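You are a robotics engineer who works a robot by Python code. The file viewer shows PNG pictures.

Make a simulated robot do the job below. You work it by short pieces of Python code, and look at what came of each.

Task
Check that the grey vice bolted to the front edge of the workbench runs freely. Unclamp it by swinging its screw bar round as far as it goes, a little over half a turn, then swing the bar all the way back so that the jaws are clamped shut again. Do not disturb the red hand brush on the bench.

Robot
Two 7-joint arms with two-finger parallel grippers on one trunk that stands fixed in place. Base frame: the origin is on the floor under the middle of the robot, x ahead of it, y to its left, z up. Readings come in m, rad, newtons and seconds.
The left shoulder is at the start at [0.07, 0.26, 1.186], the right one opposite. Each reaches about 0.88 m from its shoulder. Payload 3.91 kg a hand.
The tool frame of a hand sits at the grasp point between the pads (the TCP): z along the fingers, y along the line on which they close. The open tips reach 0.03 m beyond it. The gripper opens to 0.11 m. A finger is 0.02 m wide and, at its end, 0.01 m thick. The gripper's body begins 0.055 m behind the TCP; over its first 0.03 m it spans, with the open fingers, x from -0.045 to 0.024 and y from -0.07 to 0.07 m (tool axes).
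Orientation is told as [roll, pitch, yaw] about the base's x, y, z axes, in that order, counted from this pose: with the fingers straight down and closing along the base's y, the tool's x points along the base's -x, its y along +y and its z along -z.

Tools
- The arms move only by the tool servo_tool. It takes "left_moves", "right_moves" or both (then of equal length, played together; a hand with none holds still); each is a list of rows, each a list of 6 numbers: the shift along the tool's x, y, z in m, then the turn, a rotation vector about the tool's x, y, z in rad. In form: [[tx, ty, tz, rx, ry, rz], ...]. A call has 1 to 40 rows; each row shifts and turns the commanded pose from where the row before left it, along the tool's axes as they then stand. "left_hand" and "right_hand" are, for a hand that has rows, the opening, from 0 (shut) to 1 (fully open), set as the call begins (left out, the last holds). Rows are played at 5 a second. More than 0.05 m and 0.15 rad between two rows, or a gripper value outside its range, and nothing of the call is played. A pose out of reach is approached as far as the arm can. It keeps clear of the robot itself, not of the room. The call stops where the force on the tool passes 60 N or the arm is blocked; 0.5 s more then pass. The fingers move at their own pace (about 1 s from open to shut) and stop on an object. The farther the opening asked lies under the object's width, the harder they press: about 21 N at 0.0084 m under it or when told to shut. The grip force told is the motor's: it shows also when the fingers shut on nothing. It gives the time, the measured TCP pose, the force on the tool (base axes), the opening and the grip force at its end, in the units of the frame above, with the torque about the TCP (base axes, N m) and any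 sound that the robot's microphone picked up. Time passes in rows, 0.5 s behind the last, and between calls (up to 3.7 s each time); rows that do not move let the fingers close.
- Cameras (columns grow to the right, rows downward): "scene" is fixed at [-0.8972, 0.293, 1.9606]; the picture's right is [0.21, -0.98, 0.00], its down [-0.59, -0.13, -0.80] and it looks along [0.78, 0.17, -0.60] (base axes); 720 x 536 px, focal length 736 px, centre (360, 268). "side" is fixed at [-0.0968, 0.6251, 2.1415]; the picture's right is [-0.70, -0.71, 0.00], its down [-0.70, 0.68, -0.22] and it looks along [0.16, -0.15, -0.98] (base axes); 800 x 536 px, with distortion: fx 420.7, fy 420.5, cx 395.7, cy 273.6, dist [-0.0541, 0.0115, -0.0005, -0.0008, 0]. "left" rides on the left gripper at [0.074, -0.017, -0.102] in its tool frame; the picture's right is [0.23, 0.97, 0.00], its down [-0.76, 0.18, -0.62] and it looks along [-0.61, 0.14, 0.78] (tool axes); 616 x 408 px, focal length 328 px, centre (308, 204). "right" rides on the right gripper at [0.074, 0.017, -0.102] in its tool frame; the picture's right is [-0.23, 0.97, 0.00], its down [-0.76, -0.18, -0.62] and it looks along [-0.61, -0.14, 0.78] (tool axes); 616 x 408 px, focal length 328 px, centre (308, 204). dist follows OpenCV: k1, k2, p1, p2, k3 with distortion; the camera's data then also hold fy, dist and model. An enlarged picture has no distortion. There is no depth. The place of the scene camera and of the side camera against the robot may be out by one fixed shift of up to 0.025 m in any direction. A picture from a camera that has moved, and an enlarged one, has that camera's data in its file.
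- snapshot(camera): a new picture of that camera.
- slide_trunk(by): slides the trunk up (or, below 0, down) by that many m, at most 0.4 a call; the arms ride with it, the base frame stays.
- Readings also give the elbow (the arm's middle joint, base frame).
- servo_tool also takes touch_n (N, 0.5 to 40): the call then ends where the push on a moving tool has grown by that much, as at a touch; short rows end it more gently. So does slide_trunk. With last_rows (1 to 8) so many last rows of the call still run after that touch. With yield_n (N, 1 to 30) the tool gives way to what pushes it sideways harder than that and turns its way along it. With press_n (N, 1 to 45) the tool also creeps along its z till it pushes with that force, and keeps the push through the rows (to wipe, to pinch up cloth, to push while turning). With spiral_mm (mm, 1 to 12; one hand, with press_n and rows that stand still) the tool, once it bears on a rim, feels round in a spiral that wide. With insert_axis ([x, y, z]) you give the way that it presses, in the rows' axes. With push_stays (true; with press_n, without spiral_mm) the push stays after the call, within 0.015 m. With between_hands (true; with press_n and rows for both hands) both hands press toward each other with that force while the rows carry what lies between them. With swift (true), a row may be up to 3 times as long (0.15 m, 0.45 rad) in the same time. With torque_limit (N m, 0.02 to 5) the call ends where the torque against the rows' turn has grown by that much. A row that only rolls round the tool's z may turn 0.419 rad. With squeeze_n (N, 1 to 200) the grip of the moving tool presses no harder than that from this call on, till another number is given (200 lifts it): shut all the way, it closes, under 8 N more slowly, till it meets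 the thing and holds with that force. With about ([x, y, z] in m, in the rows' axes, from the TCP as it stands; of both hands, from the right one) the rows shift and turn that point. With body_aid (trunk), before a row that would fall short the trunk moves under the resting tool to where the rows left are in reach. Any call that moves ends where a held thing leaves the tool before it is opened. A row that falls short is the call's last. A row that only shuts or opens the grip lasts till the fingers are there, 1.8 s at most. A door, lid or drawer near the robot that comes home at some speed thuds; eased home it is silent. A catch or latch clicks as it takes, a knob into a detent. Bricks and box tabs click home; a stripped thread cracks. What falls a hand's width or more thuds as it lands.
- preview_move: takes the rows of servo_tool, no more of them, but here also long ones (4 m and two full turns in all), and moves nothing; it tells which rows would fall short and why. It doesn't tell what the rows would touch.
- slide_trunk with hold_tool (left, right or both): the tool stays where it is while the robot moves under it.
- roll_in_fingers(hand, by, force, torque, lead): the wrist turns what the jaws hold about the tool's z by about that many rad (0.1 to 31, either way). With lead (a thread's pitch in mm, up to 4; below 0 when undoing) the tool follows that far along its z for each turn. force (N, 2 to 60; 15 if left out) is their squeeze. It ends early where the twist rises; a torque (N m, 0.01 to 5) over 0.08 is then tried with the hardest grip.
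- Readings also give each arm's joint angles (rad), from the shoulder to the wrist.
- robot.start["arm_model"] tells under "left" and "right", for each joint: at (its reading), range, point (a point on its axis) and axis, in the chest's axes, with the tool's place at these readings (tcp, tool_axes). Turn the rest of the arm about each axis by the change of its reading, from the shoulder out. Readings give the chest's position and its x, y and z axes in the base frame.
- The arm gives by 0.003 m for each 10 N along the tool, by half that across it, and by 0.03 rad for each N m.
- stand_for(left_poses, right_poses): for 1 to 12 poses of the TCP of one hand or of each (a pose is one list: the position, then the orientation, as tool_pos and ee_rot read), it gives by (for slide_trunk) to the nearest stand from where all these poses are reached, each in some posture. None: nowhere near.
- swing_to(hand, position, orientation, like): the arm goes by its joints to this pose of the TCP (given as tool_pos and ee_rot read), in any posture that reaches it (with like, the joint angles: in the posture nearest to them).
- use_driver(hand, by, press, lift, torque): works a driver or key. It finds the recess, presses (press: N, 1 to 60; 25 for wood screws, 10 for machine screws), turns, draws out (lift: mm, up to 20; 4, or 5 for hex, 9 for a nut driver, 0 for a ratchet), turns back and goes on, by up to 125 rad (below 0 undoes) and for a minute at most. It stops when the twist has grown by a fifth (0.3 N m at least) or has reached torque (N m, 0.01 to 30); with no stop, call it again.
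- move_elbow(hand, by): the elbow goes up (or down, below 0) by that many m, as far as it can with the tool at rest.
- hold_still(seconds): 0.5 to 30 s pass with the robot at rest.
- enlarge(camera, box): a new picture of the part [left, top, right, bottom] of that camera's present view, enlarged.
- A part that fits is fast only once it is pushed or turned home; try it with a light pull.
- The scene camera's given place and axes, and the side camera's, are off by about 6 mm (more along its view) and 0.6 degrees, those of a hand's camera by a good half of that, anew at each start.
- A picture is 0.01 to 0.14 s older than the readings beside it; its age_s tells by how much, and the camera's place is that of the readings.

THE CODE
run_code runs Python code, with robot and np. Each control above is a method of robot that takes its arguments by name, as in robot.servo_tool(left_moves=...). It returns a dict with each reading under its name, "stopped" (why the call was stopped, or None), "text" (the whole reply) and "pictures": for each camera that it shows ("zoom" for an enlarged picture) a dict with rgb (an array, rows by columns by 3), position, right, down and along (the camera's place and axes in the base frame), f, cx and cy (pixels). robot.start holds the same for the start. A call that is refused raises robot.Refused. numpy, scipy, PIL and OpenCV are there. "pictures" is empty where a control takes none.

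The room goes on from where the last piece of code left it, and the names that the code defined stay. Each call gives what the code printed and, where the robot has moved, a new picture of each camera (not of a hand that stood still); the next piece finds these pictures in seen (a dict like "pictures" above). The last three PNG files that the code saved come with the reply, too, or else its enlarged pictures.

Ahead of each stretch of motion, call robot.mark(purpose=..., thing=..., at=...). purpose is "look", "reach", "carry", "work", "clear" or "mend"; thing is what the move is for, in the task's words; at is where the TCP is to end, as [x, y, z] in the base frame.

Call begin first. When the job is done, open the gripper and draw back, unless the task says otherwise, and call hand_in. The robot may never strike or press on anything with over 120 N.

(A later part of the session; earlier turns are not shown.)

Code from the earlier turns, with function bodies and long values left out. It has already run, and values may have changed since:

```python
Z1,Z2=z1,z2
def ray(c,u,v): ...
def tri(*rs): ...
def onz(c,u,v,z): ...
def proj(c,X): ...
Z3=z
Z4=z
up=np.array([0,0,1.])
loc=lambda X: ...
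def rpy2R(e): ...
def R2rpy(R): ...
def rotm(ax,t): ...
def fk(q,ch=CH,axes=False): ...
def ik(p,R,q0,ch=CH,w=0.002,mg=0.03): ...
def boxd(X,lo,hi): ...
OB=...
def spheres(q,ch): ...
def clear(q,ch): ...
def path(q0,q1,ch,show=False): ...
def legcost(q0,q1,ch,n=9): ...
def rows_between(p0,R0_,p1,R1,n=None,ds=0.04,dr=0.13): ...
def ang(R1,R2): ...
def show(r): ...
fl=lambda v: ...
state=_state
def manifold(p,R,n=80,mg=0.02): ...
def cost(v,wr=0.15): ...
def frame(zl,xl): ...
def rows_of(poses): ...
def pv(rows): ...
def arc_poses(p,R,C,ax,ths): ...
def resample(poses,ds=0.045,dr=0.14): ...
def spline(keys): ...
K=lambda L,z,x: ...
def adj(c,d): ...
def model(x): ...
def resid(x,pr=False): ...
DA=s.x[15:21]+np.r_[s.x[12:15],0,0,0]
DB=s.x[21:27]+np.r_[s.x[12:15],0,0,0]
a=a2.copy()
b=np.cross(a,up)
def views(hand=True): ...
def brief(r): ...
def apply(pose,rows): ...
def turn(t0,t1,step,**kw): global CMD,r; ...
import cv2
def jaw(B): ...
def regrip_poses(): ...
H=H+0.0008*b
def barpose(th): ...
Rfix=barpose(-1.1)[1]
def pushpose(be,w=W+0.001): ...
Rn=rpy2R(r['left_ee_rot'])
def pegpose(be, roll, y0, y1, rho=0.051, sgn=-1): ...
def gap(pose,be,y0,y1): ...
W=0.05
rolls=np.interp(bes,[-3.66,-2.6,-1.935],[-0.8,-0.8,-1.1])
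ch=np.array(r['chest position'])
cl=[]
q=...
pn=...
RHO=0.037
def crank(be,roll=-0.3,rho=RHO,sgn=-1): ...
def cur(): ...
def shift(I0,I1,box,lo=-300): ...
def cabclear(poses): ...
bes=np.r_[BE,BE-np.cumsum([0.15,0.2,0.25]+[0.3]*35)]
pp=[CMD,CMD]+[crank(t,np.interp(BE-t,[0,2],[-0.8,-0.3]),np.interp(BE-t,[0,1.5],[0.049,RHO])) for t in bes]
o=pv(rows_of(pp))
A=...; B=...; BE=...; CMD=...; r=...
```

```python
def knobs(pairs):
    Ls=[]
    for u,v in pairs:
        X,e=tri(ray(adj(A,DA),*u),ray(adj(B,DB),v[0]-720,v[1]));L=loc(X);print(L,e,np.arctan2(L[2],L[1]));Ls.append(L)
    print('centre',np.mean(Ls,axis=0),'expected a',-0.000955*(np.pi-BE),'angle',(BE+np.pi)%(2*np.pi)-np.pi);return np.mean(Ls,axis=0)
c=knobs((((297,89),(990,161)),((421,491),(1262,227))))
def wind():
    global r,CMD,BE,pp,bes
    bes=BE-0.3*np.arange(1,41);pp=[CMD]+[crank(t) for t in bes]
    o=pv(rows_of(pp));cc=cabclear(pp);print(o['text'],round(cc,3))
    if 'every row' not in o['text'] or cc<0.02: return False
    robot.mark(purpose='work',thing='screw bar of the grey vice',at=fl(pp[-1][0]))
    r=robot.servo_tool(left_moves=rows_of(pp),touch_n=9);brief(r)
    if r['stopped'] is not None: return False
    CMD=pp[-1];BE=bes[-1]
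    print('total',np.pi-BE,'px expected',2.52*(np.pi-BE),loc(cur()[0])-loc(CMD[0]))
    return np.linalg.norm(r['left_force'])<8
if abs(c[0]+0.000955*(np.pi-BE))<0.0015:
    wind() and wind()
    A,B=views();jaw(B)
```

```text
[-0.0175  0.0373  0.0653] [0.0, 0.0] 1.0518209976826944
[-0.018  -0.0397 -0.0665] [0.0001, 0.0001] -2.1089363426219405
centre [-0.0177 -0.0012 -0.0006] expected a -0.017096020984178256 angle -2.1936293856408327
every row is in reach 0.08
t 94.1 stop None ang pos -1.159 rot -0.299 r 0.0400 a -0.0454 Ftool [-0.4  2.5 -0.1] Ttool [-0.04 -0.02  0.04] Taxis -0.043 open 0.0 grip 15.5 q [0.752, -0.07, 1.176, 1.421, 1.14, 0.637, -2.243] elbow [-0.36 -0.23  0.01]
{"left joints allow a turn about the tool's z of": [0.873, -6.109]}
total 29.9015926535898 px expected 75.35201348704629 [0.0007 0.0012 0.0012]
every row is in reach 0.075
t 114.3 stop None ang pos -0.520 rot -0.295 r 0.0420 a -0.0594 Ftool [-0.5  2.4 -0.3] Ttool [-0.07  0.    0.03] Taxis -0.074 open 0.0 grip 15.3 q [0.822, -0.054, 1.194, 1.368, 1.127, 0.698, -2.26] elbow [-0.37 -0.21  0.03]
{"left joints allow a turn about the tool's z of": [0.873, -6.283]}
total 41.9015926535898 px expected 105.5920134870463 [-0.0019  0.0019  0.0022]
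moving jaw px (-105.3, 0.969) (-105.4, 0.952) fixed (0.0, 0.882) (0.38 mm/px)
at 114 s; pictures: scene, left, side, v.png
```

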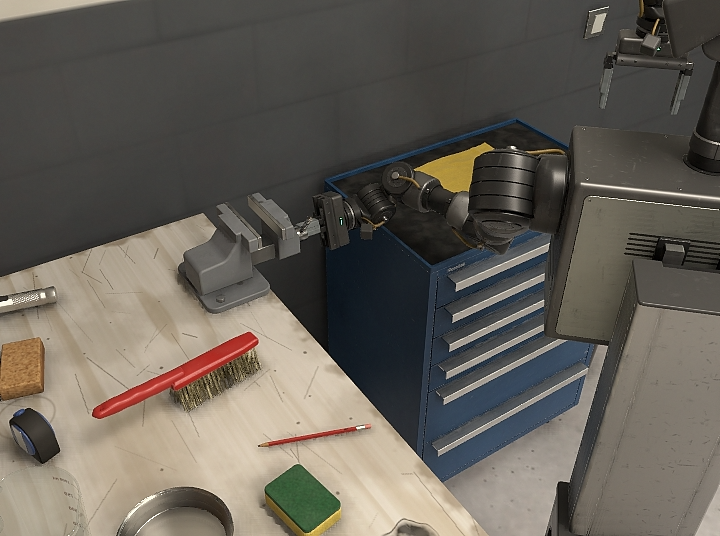

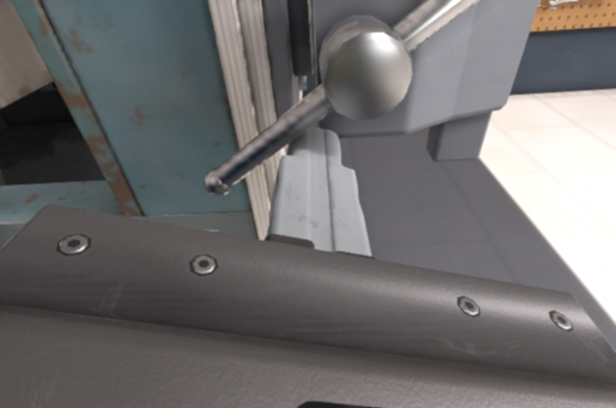

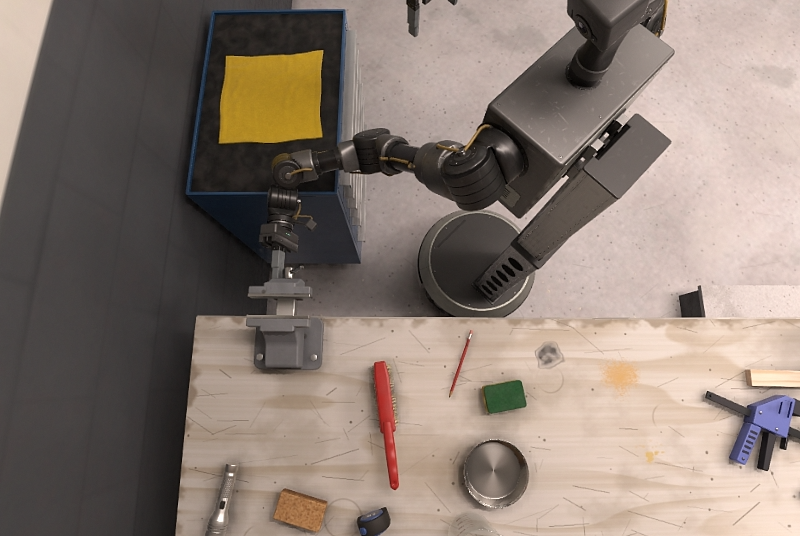

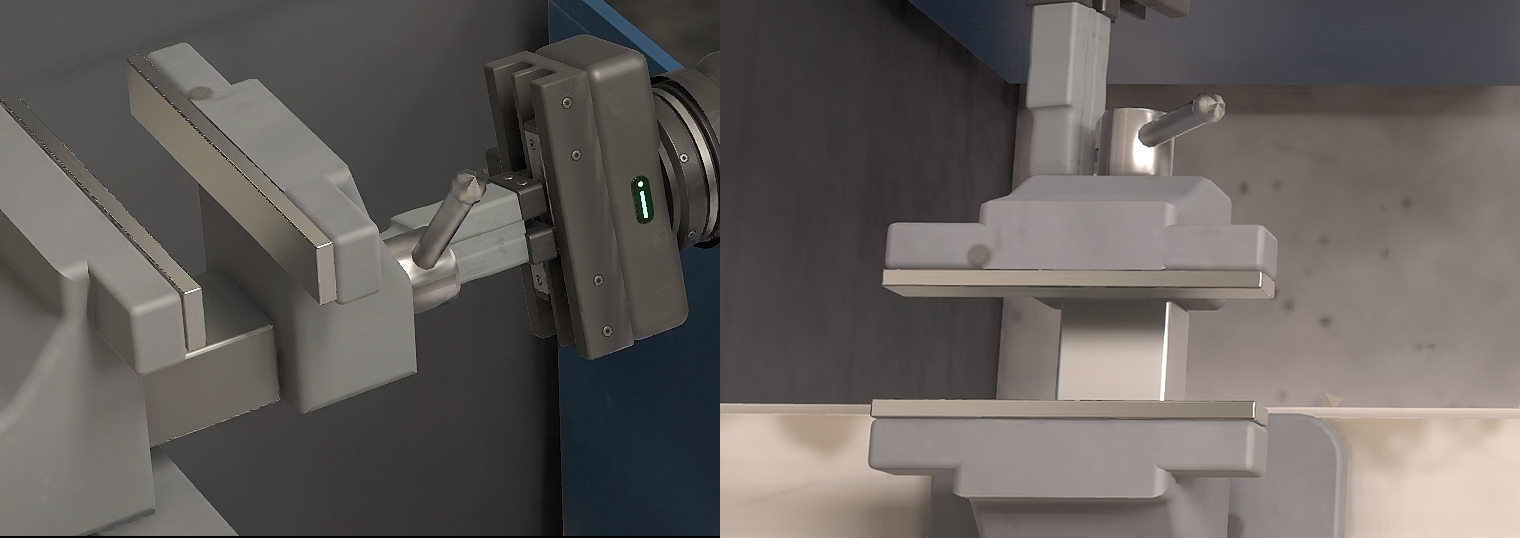

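```python
c=knobs((((468,187),(1208,109)),))
Cs={**Z1,'f':2819.1,'cx':781.1,'cy':336.9};Cd={**Z2,'f':1862.2,'cx':871.8,'cy':38.3}
X,e=tri(ray(adj(Cs,DA),146,353),ray(adj(Cd,DB),405,465));print('slide rear end at start',loc(X),e);rear=loc(X)[0]
p,d=ray(adj(A,DA),150,447);X=p+d*(-0.038-(p-H)@b)/(d@b);print('body front',loc(X));front=loc(X)[0]
print('engaged now',rear-front-0.000955*(np.pi-BE))
if rear-front-0.063>0.035:
    wind() and wind()
    A,B=views();jaw(B)
```

```text
[-0.0399 -0.0446  0.0605] [0.0003, 0.0003] 2.2058996879941106
centre [-0.0399 -0.0446  0.0605] expected a -0.04001602098417826 angle -1.0608881569224842
slide rear end at start [ 0.1953 -0.0238  0.0162] [0.0011, 0.0011]
body front [ 0.0853 -0.038  -0.0053]
engaged now 0.07001097590791847
every row is in reach 0.068
t 134.4 stop None ang pos -0.031 rot -0.297 r 0.0386 a -0.0707 Ftool [ 2.6  2.2 -0.8] Ttool [-0.03  0.06  0.06] Taxis -0.046 open 0.0 grip 15.2 q [0.857, -0.072, 1.182, 1.401, 1.114, 0.717, -2.316] elbow [-0.38 -0.21  0.03]
{"left joints allow a turn about the tool's z of": [0.698, -6.283]}
total 53.9015926535898 px expected 135.8320134870463 [-0.0017 -0.002   0.0014]
every row is in reach 0.062
t 150.9 stop stopped in row 33 (left hand): the force on the tool changed by as much as was asked; the commanded pose now lies on the row's line, as far along as the tool got ang pos 3.067 rot -0.306 r 0.0394 a -0.0798 Ftool [ 0.3  0.3 -0.2] Ttool [ 0.01  0.01 -0.01] Taxis 0.008 open 0.0 grip 14.7 q [0.737, -0.264, 1.124, 1.751, 1.079, 0.623, -2.443] elbow [-0.41 -0.28  0.01]
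{"left joints allow a turn about the tool's z of": [0.524, -5.76], 'stopped in row 33 (left hand)': "the force on the tool changed by as much as was asked; the commanded pose now lies on the row's line, as far along as the tool got"}
moving jaw px (-159.5, 0.873) (-160.1, 0.956) fixed (0.0, 0.883) (0.38 mm/px)
at 151 s; pictures: scene, left, side, v.png
```

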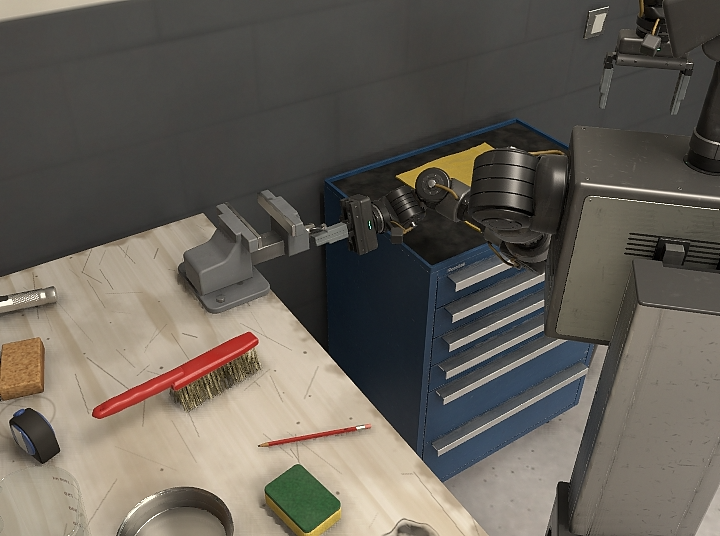

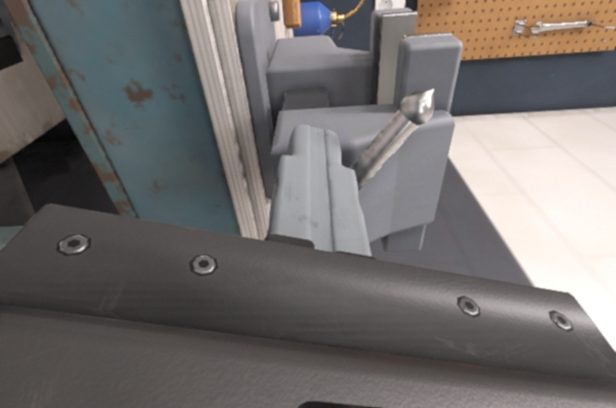

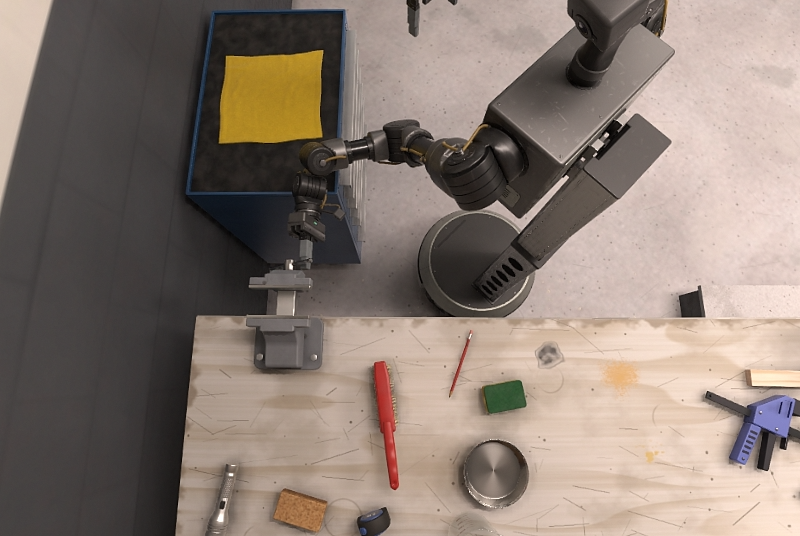

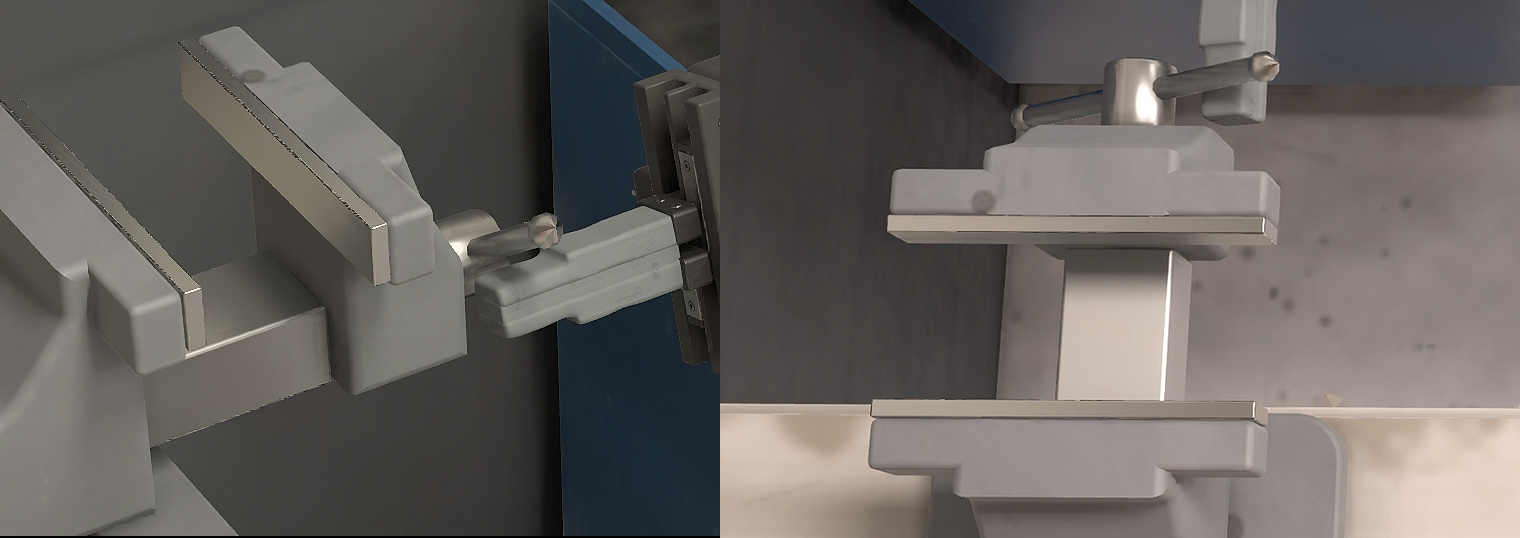

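```python
c=knobs((((545,231),(1263,66)),))
a_bar=np.arctan2(c[2]+0.0006,c[1]+0.0012);BE=a_bar-20*np.pi;print('total',np.pi-BE)
Aopen,Bopen=A,B
CMD=cur();g=np.linspace(BE+0.3,BE-0.3,121);bh=g[np.argmin([np.linalg.norm(crank(t)[0]-CMD[0]) for t in g])];print(BE,bh)
pp=[CMD]+[crank(t) for t in bh-0.035*np.arange(1,11)]
robot.mark(purpose='work',thing='screw bar of the grey vice',at=fl(pp[3][0]))
r=robot.servo_tool(left_moves=rows_of(pp),touch_n=10);brief(r)
A,B=views();jaw(B)
def tm(I0,I1,u,v,h=18):
    T=I0['rgb'][v-h:v+h,u-h:u+h];S=cv2.matchTemplate(I1['rgb'][max(0,v-h-40):v+h+40,u-h-40:u+h+40],T,cv2.TM_CCOEFF_NORMED);_,m,_,l=cv2.minMaxLoc(S);return l[0]-40,l[1]-min(40,v-h),round(m,2)
print('knob moved',tm(Aopen,A,545,231),tm(Bopen,B,543,66))
```

```text
[-0.0612 -0.0612  0.0438] [0.0002, 0.0002] 2.519830416914166
centre [-0.0612 -0.0612  0.0438] expected a -0.051476020984178264 angle -0.4945175425633117
total 63.46951735326188
-60.32792469967208 -60.19292469967208
t 153.2 stop None ang pos 2.791 rot -0.293 r 0.0423 a -0.0781 Ftool [-0.8 -3.3 -0.7] Ttool [ 0.02 -0.02  0.06] Taxis -0.081 open 0.0 grip 14.6 q [0.738, -0.262, 1.101, 1.785, 1.075, 0.613, -2.478] elbow [-0.41 -0.28  0.01]
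{"left joints allow a turn about the tool's z of": [0.524, -5.76]}
moving jaw px (-159.7, 0.881) (-160.0, 0.97) fixed (0.0, 0.883) (0.38 mm/px)
knob moved (-12, -31, 0.74) (-14, 6, 0.4)
at 153 s; pictures: scene, left, side, v.png
```

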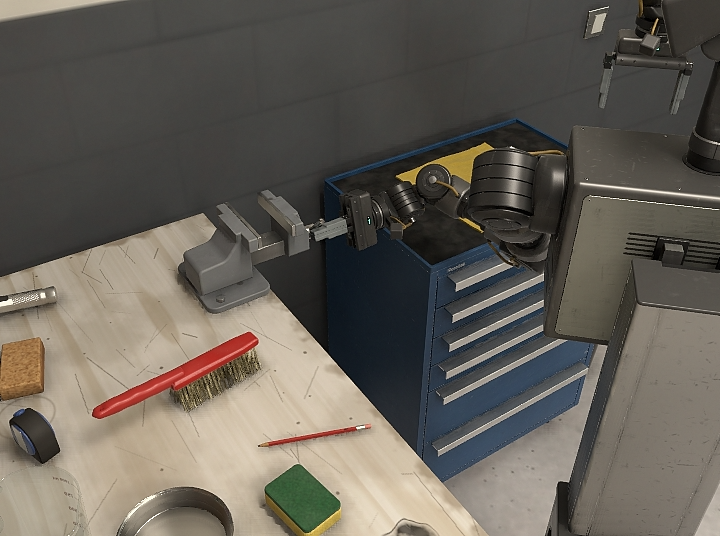

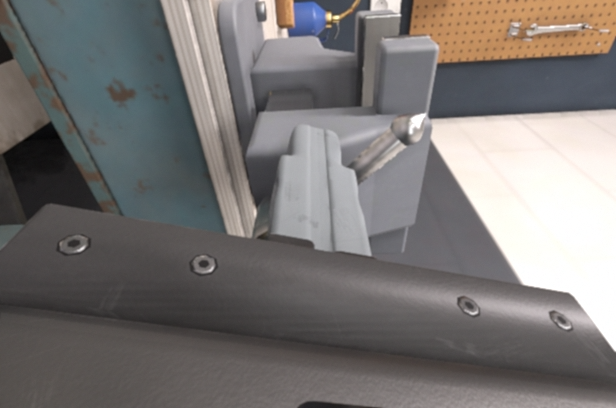

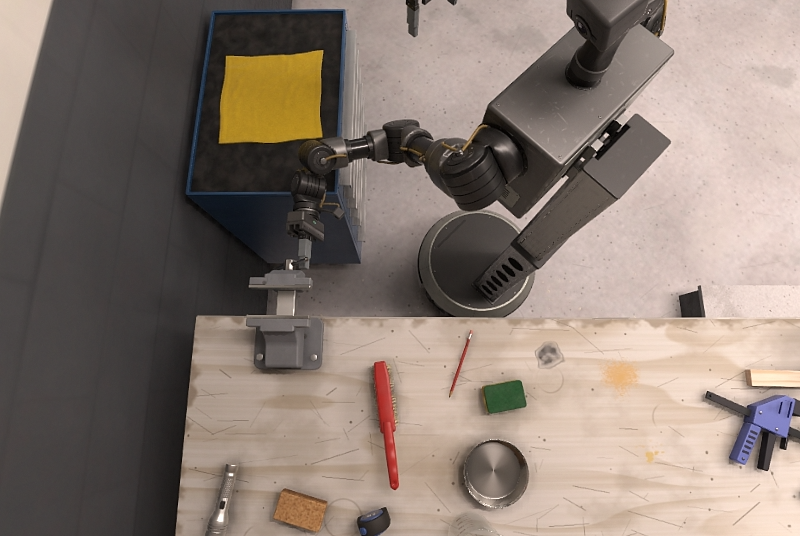

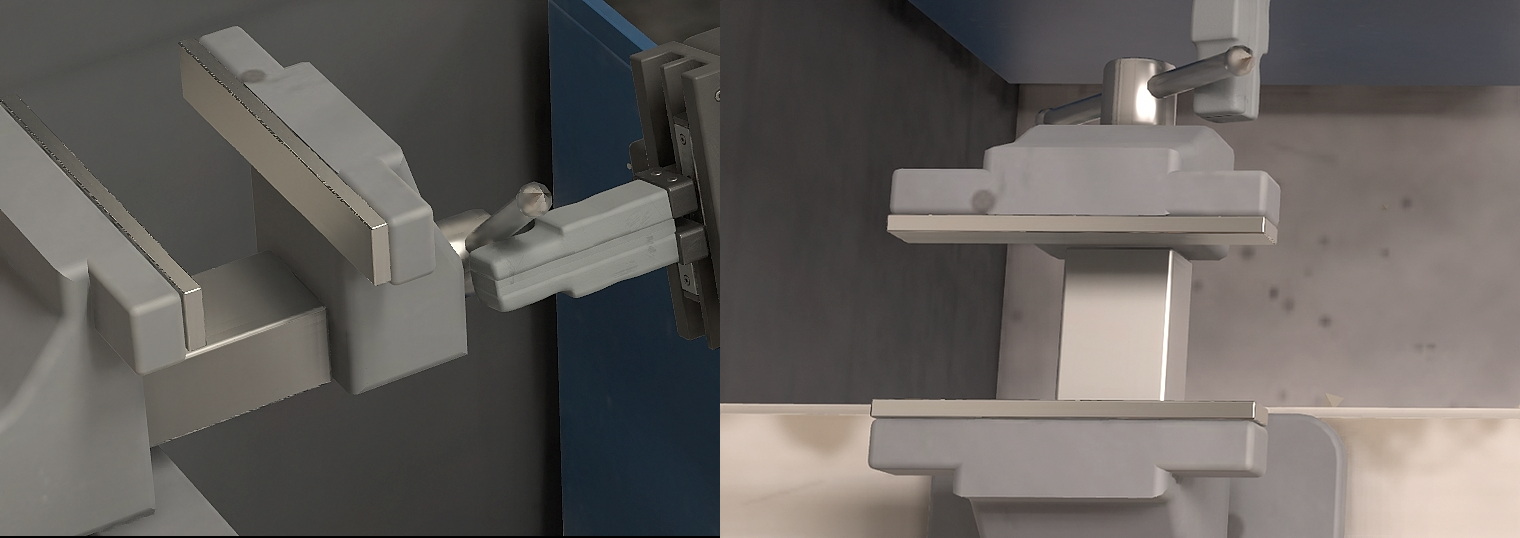

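```python
BE=bh-0.35;CMD=pp[-1]
bes=BE-0.1*np.arange(1,21);pp=[CMD]+[crank(t) for t in bes]
print(pv(rows_of(pp))['text'])
robot.mark(purpose='work',thing='screw bar of the grey vice',at=fl(pp[-1][0]))
r=robot.servo_tool(left_moves=rows_of(pp),touch_n=9);brief(r)
if r['stopped'] is None: CMD=pp[-1];BE=bes[-1]
print('total',np.pi-BE,'px expected',2.516*(np.pi-BE),loc(cur()[0])-loc(CMD[0]))
A,B=views();jaw(B)
```

```text
every row is in reach
t 157.7 stop None ang pos 0.884 rot -0.292 r 0.0408 a -0.0803 Ftool [ 2.7 -0.1 -1.5] Ttool [0.02 0.11 0.04] Taxis -0.056 open 0.0 grip 15.2 q [0.866, -0.122, 1.129, 1.539, 1.096, 0.696, -2.429] elbow [-0.39 -0.22  0.04]
{"left joints allow a turn about the tool's z of": [0.698, -6.283]}
total 65.68451735326188 px expected 165.26224566080688 [-0.     -0.0043  0.003 ]
moving jaw px (-164.4, 0.894) (-164.8, 0.949) fixed (0.0, 0.894) (0.38 mm/px)
at 158 s; pictures: scene, left, side, v.png
```

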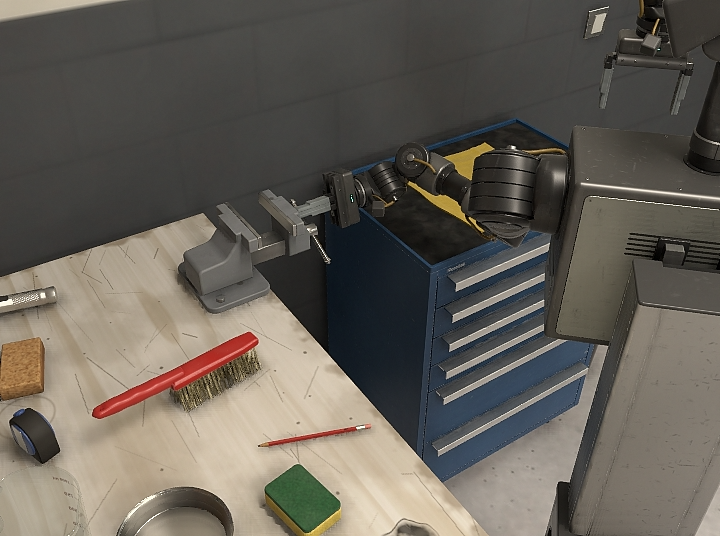

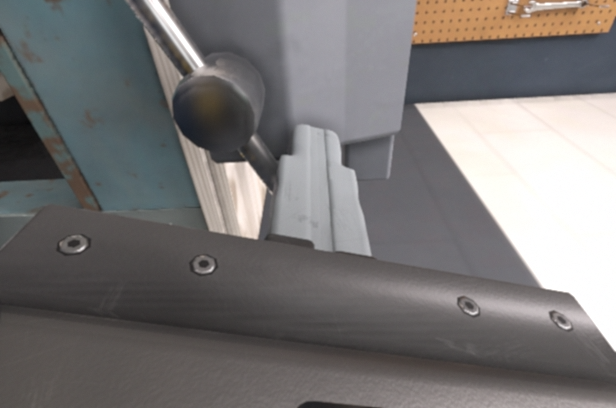

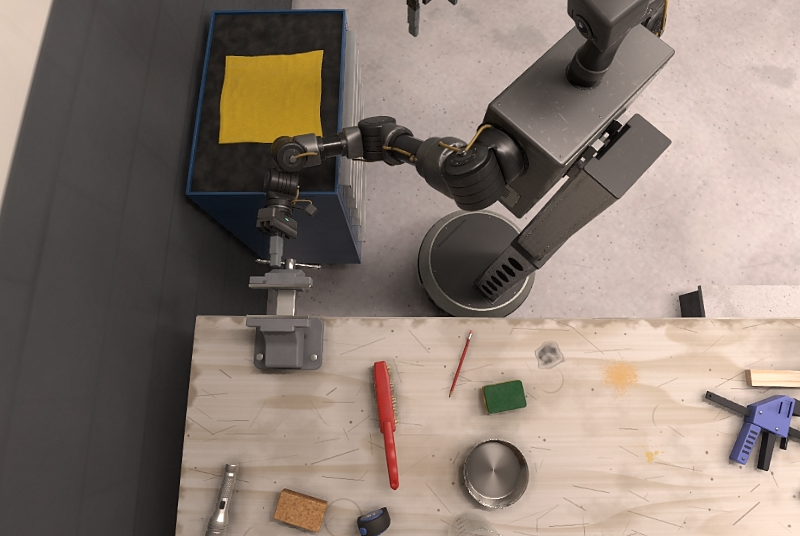

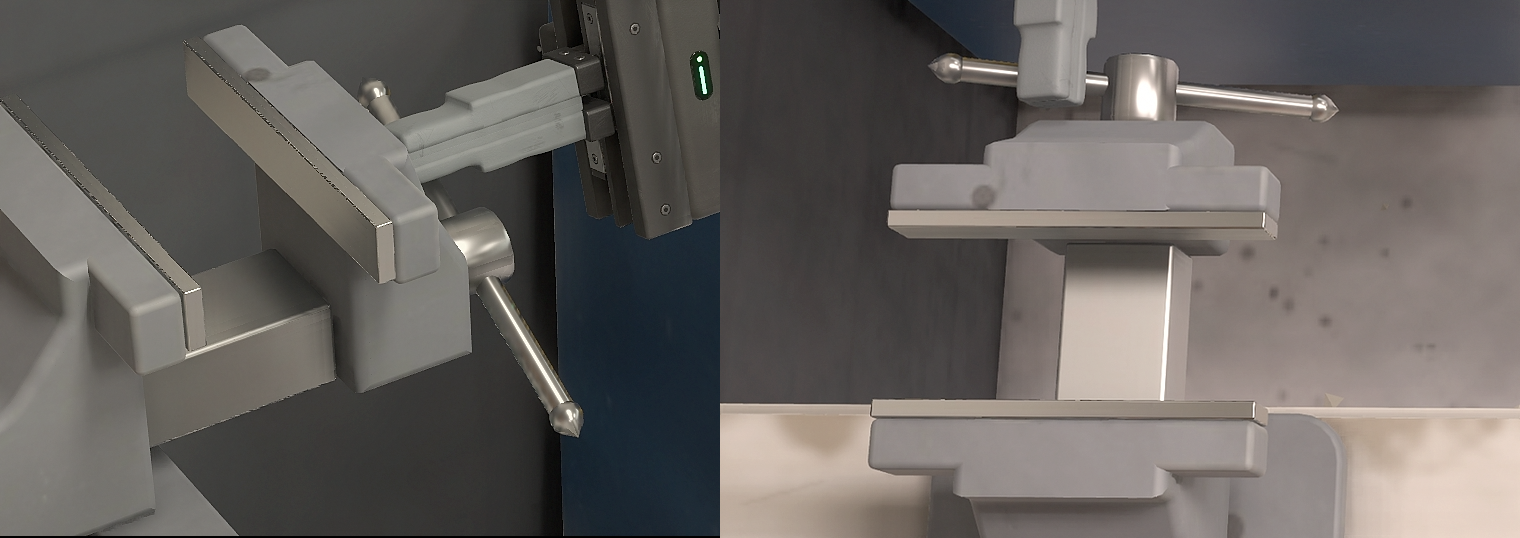

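```python
c=knobs((((373,93),(948,69)),((566,416),(1322,108))))
CMD=(CMD[0]-0.002*b+0.0015*up,CMD[1])
ok=wind()
A,B=views();jaw(B)
```

```text
[-0.0632  0.0682  0.032 ] [0.0004, 0.0004] 0.4383817665998767
[-0.0625 -0.0703 -0.0314] [0.0004, 0.0004] -2.721653170311474
centre [-0.0628 -0.0011  0.0003] expected a -0.06272871407236509 angle 0.288928372123781
every row is in reach 0.057
t 178.1 stop None ang pos 1.341 rot -0.292 r 0.0413 a -0.0922 Ftool [ 3.7 -0.7 -0. ] Ttool [0.04 0.03 0.04] Taxis -0.119 open 0.0 grip 15.0 q [0.86, -0.18, 1.112, 1.625, 1.082, 0.698, -2.477] elbow [-0.41 -0.24  0.04]
{"left joints allow a turn about the tool's z of": [0.524, -6.109]}
total 77.68451735326188 px expected 195.76498373021994 [-0.0005 -0.0013  0.0005]
moving jaw px (-194.3, 0.853) (-194.7, 0.935) fixed (0.0, 0.889) (0.38 mm/px)
at 178 s; pictures: scene, left, side, v.png
```

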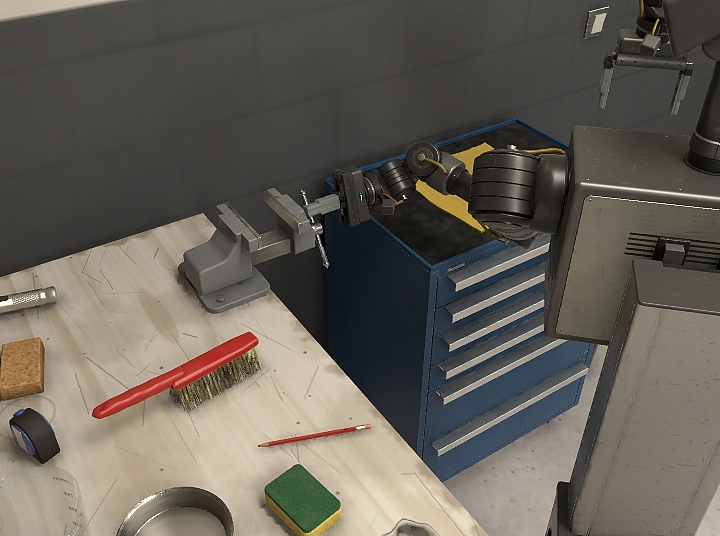

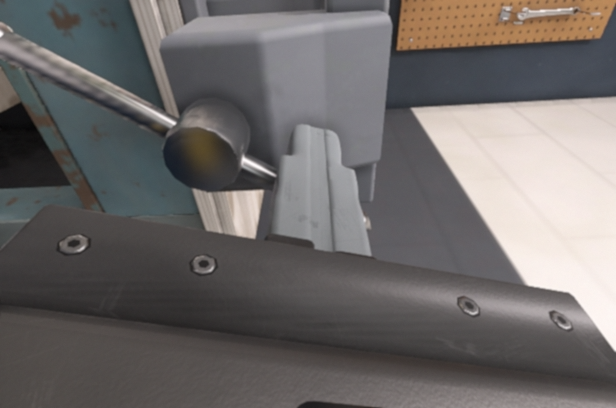

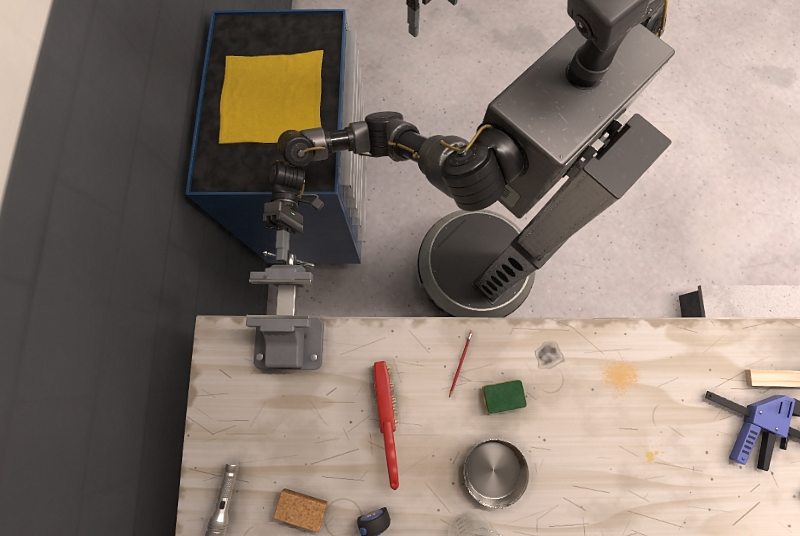

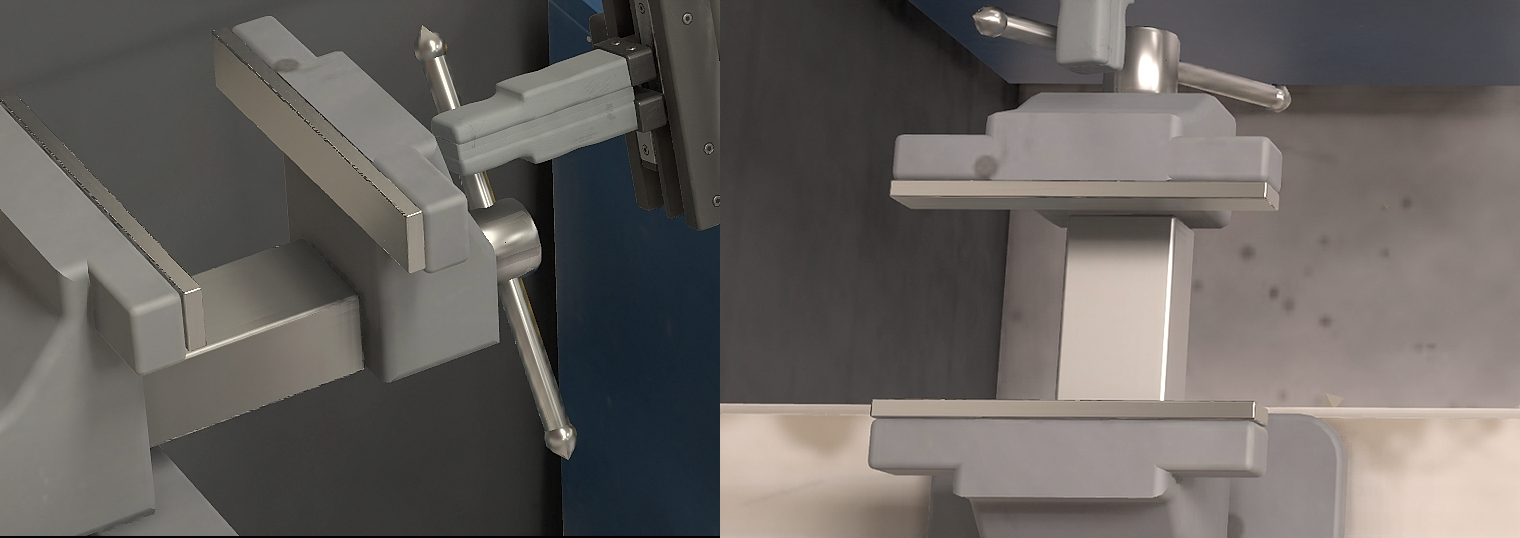

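```python
c=knobs((((430,46),(991,22)),((561,439),(1279,98))))
ok=wind()
A,B=views();jaw(B)
```

```text
[-0.0744  0.0422  0.0619] [0.0004, 0.0004] 0.9718362459347988
[-0.0747 -0.0449 -0.0626] [0.0003, 0.0003] -2.19332551002894
centre [-0.0746 -0.0013 -0.0004] expected a -0.0741887140723651 angle 0.8552989864829534
every row is in reach 0.054
t 185.7 stop stopped in row 15 (left hand): the force on the tool changed by as much as was asked; the commanded pose now lies on the row's line, as far along as the tool got ang pos 3.570 rot -0.295 r 0.0404 a -0.0976 Ftool [-1.  -2.  -1.8] Ttool [ 0.02 -0.02  0.01] Taxis -0.072 open 0.0 grip 15.0 q [0.773, -0.286, 1.192, 1.674, 1.054, 0.691, -2.363] elbow [-0.42 -0.29  0.01]
{"left joints allow a turn about the tool's z of": [0.698, -0.873], 'stopped in row 15 (left hand)': "the force on the tool changed by as much as was asked; the commanded pose now lies on the row's line, as far along as the tool got"}
moving jaw px (-204.4, 0.823) (-204.8, 0.947) fixed (0.0, 0.881) (0.38 mm/px)
at 186 s; pictures: scene, left, side, v.png
```

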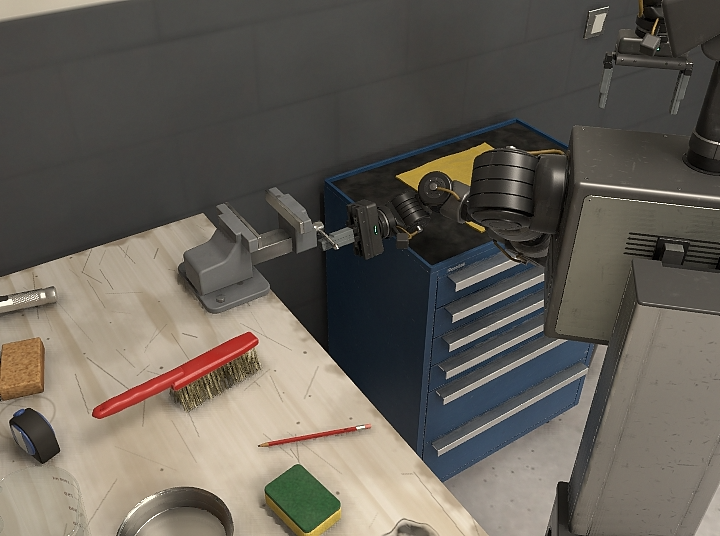

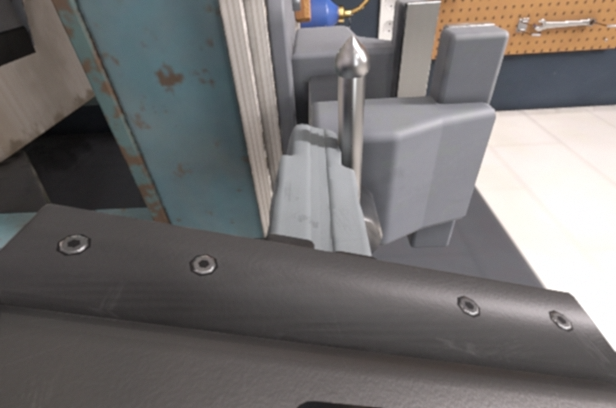

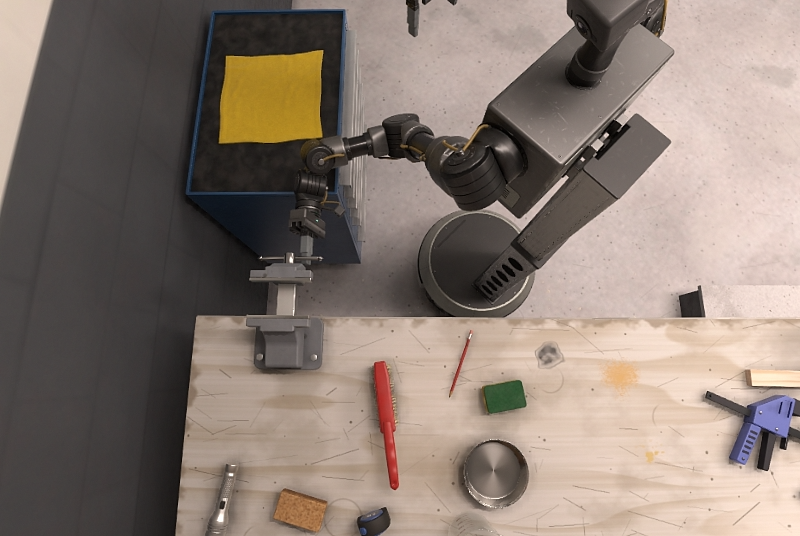

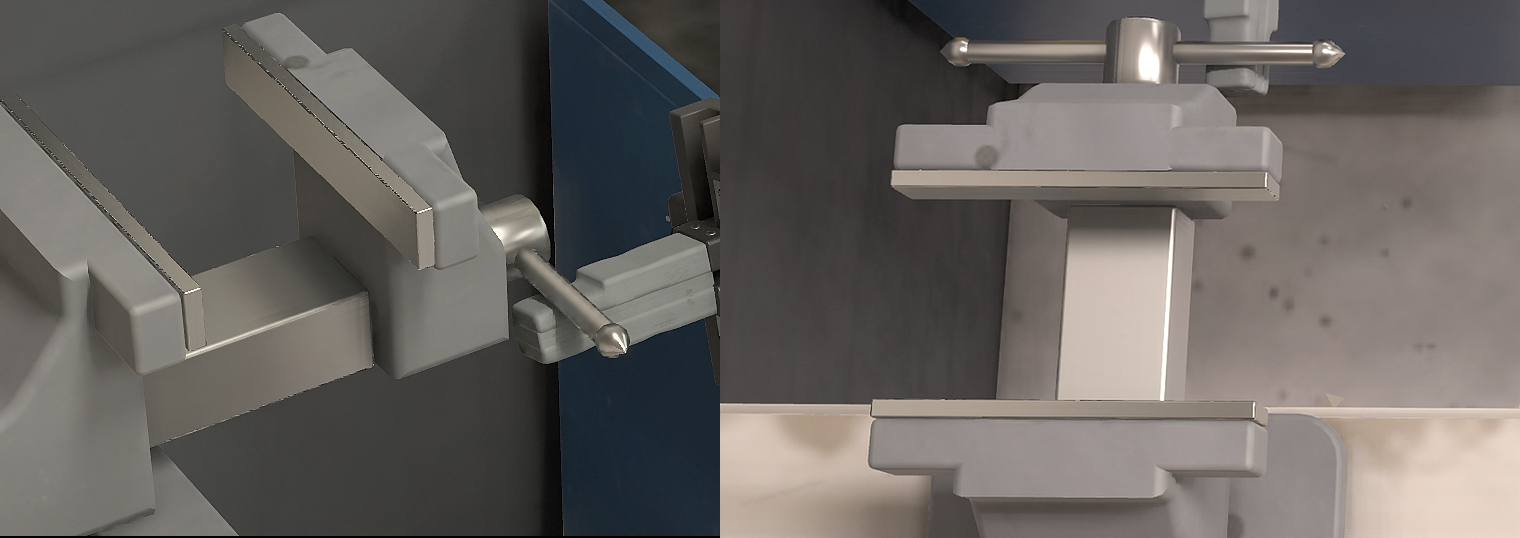

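```python
c=knobs((((611,341),(1326,53)),))
a_bar=np.arctan2(c[2]+0.0003,c[1]+0.0012)%(2*np.pi);BE=a_bar-26*np.pi;print('total',np.pi-BE,(np.pi-BE)/2/np.pi)
Aopen,Bopen=A,B
CMD=cur();g=np.linspace(BE+0.3,BE-0.3,121);bh=g[np.argmin([np.linalg.norm(crank(t)[0]-CMD[0]) for t in g])];print(BE,bh)
pp=[CMD]+[crank(t) for t in bh-0.025*np.arange(1,13)]
robot.mark(purpose='work',thing='screw bar of the grey vice',at=fl(pp[3][0]))
r=robot.servo_tool(left_moves=rows_of(pp),touch_n=11);brief(r)
A,B=views();jaw(B)
print('knob moved',tm(Aopen,A,611,341),tm(Bopen,B,606,53))
```

```text
[-0.0781 -0.077  -0.0003] [0.0006, 0.0006] -3.137232803484728
centre [-0.0781 -0.077  -0.0003] expected a -0.0741887140723651 angle 0.8552989864829534
total 81.68093990074368 12.999925341595384
-78.53934724715388 -78.55434724715388
t 187.6 stop stopped in row 7 (left hand): the force on the tool changed by as much as was asked; the commanded pose now lies on the row's line, as far along as the tool got ang pos 3.544 rot -0.297 r 0.0403 a -0.0962 Ftool [-4.2 -6.5 -2.1] Ttool [ 0.07 -0.05  0.01] Taxis -0.300 open 0.0 grip 15.4 q [0.771, -0.288, 1.189, 1.684, 1.059, 0.686, -2.37] elbow [-0.42 -0.29  0.01]
{"left joints allow a turn about the tool's z of": [0.698, -0.873], 'stopped in row 7 (left hand)': "the force on the tool changed by as much as was asked; the commanded pose now lies on the row's line, as far along as the tool got"}
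moving jaw px (-204.4, 0.824) (-204.8, 0.946) fixed (0.0, 0.881) (0.38 mm/px)
knob moved (0, 0, 1.0) (0, 0, 1.0)
at 188 s; pictures: scene, side, v.png
```

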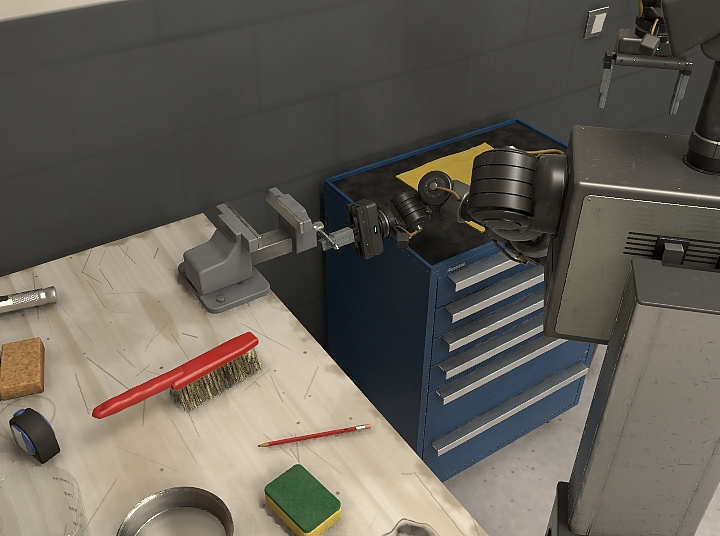

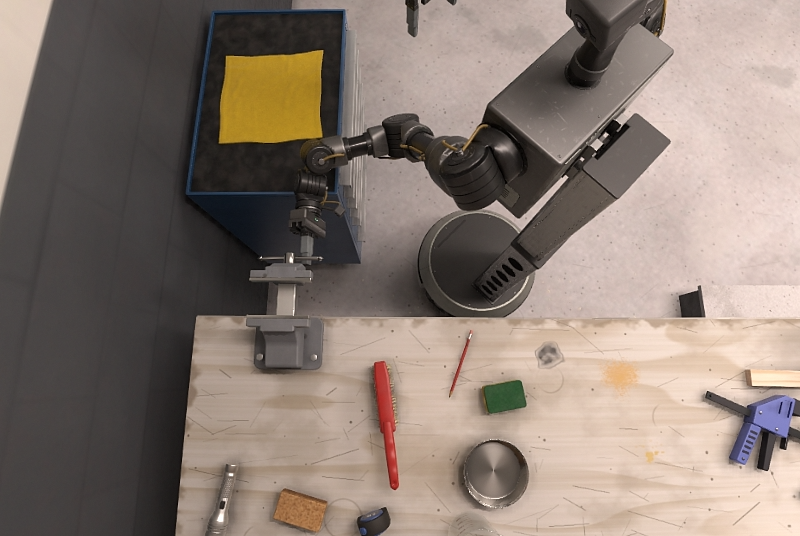

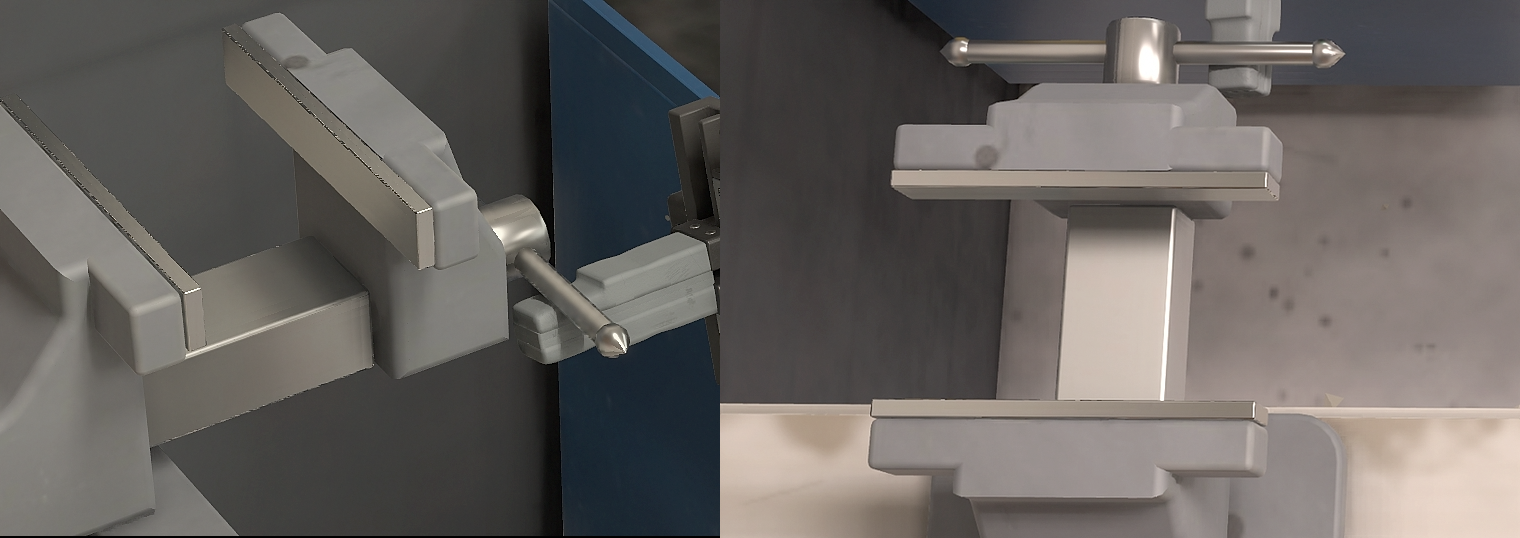

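```python
H=H-0.0008*b
def back(be,lead_be=None):
    lead_be=be if lead_be is None else lead_be
    rho=np.interp(lead_be,[-25*np.pi,-12*np.pi],[0.039,0.046])
    p,R=crank(be+np.pi,-0.3,rho,+1);return p+a*0.000955*(lead_be-be-np.pi),R
BE=-25*np.pi
pn,Rn=cur();CMD=(pn-np.array(r['left_force'])*0.00015,Rn)
free=[back(BE-d,BE) for d in (2.0,1.65,1.25,0.85,0.5,0.2,0.0)]
print([loc(p).round(3) for p,_ in [CMD]+free])
def unwind(bes,pre=[]):
    global r,CMD,BE,pp
    pp=[CMD]+pre+[back(t) for t in bes]
    o=pv(rows_of(pp));cc=cabclear(pp);print(o['text'],round(cc,3))
    if 'every row' not in o['text'] or cc<0.02: return False
    robot.mark(purpose='work',thing='screw bar of the grey vice',at=fl(pp[-1][0]))
    r=robot.servo_tool(left_moves=rows_of(pp));brief(r)
    if r['stopped'] is not None: return False
    CMD=pp[-1];BE=bes[-1]
    print('total',np.pi-BE,'px expected',2.51*(np.pi-BE),loc(cur()[0])-loc(CMD[0]))
    return np.linalg.norm(r['left_force'])<8
ok=unwind(BE+np.cumsum([0.2,0.32]+[0.42]*31),free)
A,B=views();jaw(B)
```

```text
[array([-0.096, -0.037, -0.015]), array([-0.096, -0.031, -0.029]), array([-0.096, -0.02 , -0.038]), array([-0.096, -0.005, -0.043]), array([-0.096,  0.012, -0.042]), array([-0.096,  0.026, -0.034]), array([-0.096,  0.035, -0.024]), array([-0.096,  0.039, -0.018])]
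every row is in reach 0.053
t 196.0 stop None ang pos 0.672 rot -0.296 r 0.0425 a -0.0806 Ftool [-2.9 -0.2 -0.2] Ttool [ 0.05 -0.03  0.03] Taxis 0.135 open 0.0 grip 15.5 q [0.857, -0.098, 1.103, 1.492, 1.147, 0.688, -2.391] elbow [-0.39 -0.22  0.04]
{"left joints allow a turn about the tool's z of": [0.698, -6.283]}
total 68.14140899333462 px expected 171.03493657326987 [ 0.0019 -0.0043  0.002 ]
moving jaw px (-170.7, 0.89) (-171.0, 0.95) fixed (0.0, 0.893) (0.38 mm/px)
at 196 s; pictures: scene, left, side, v.png
```

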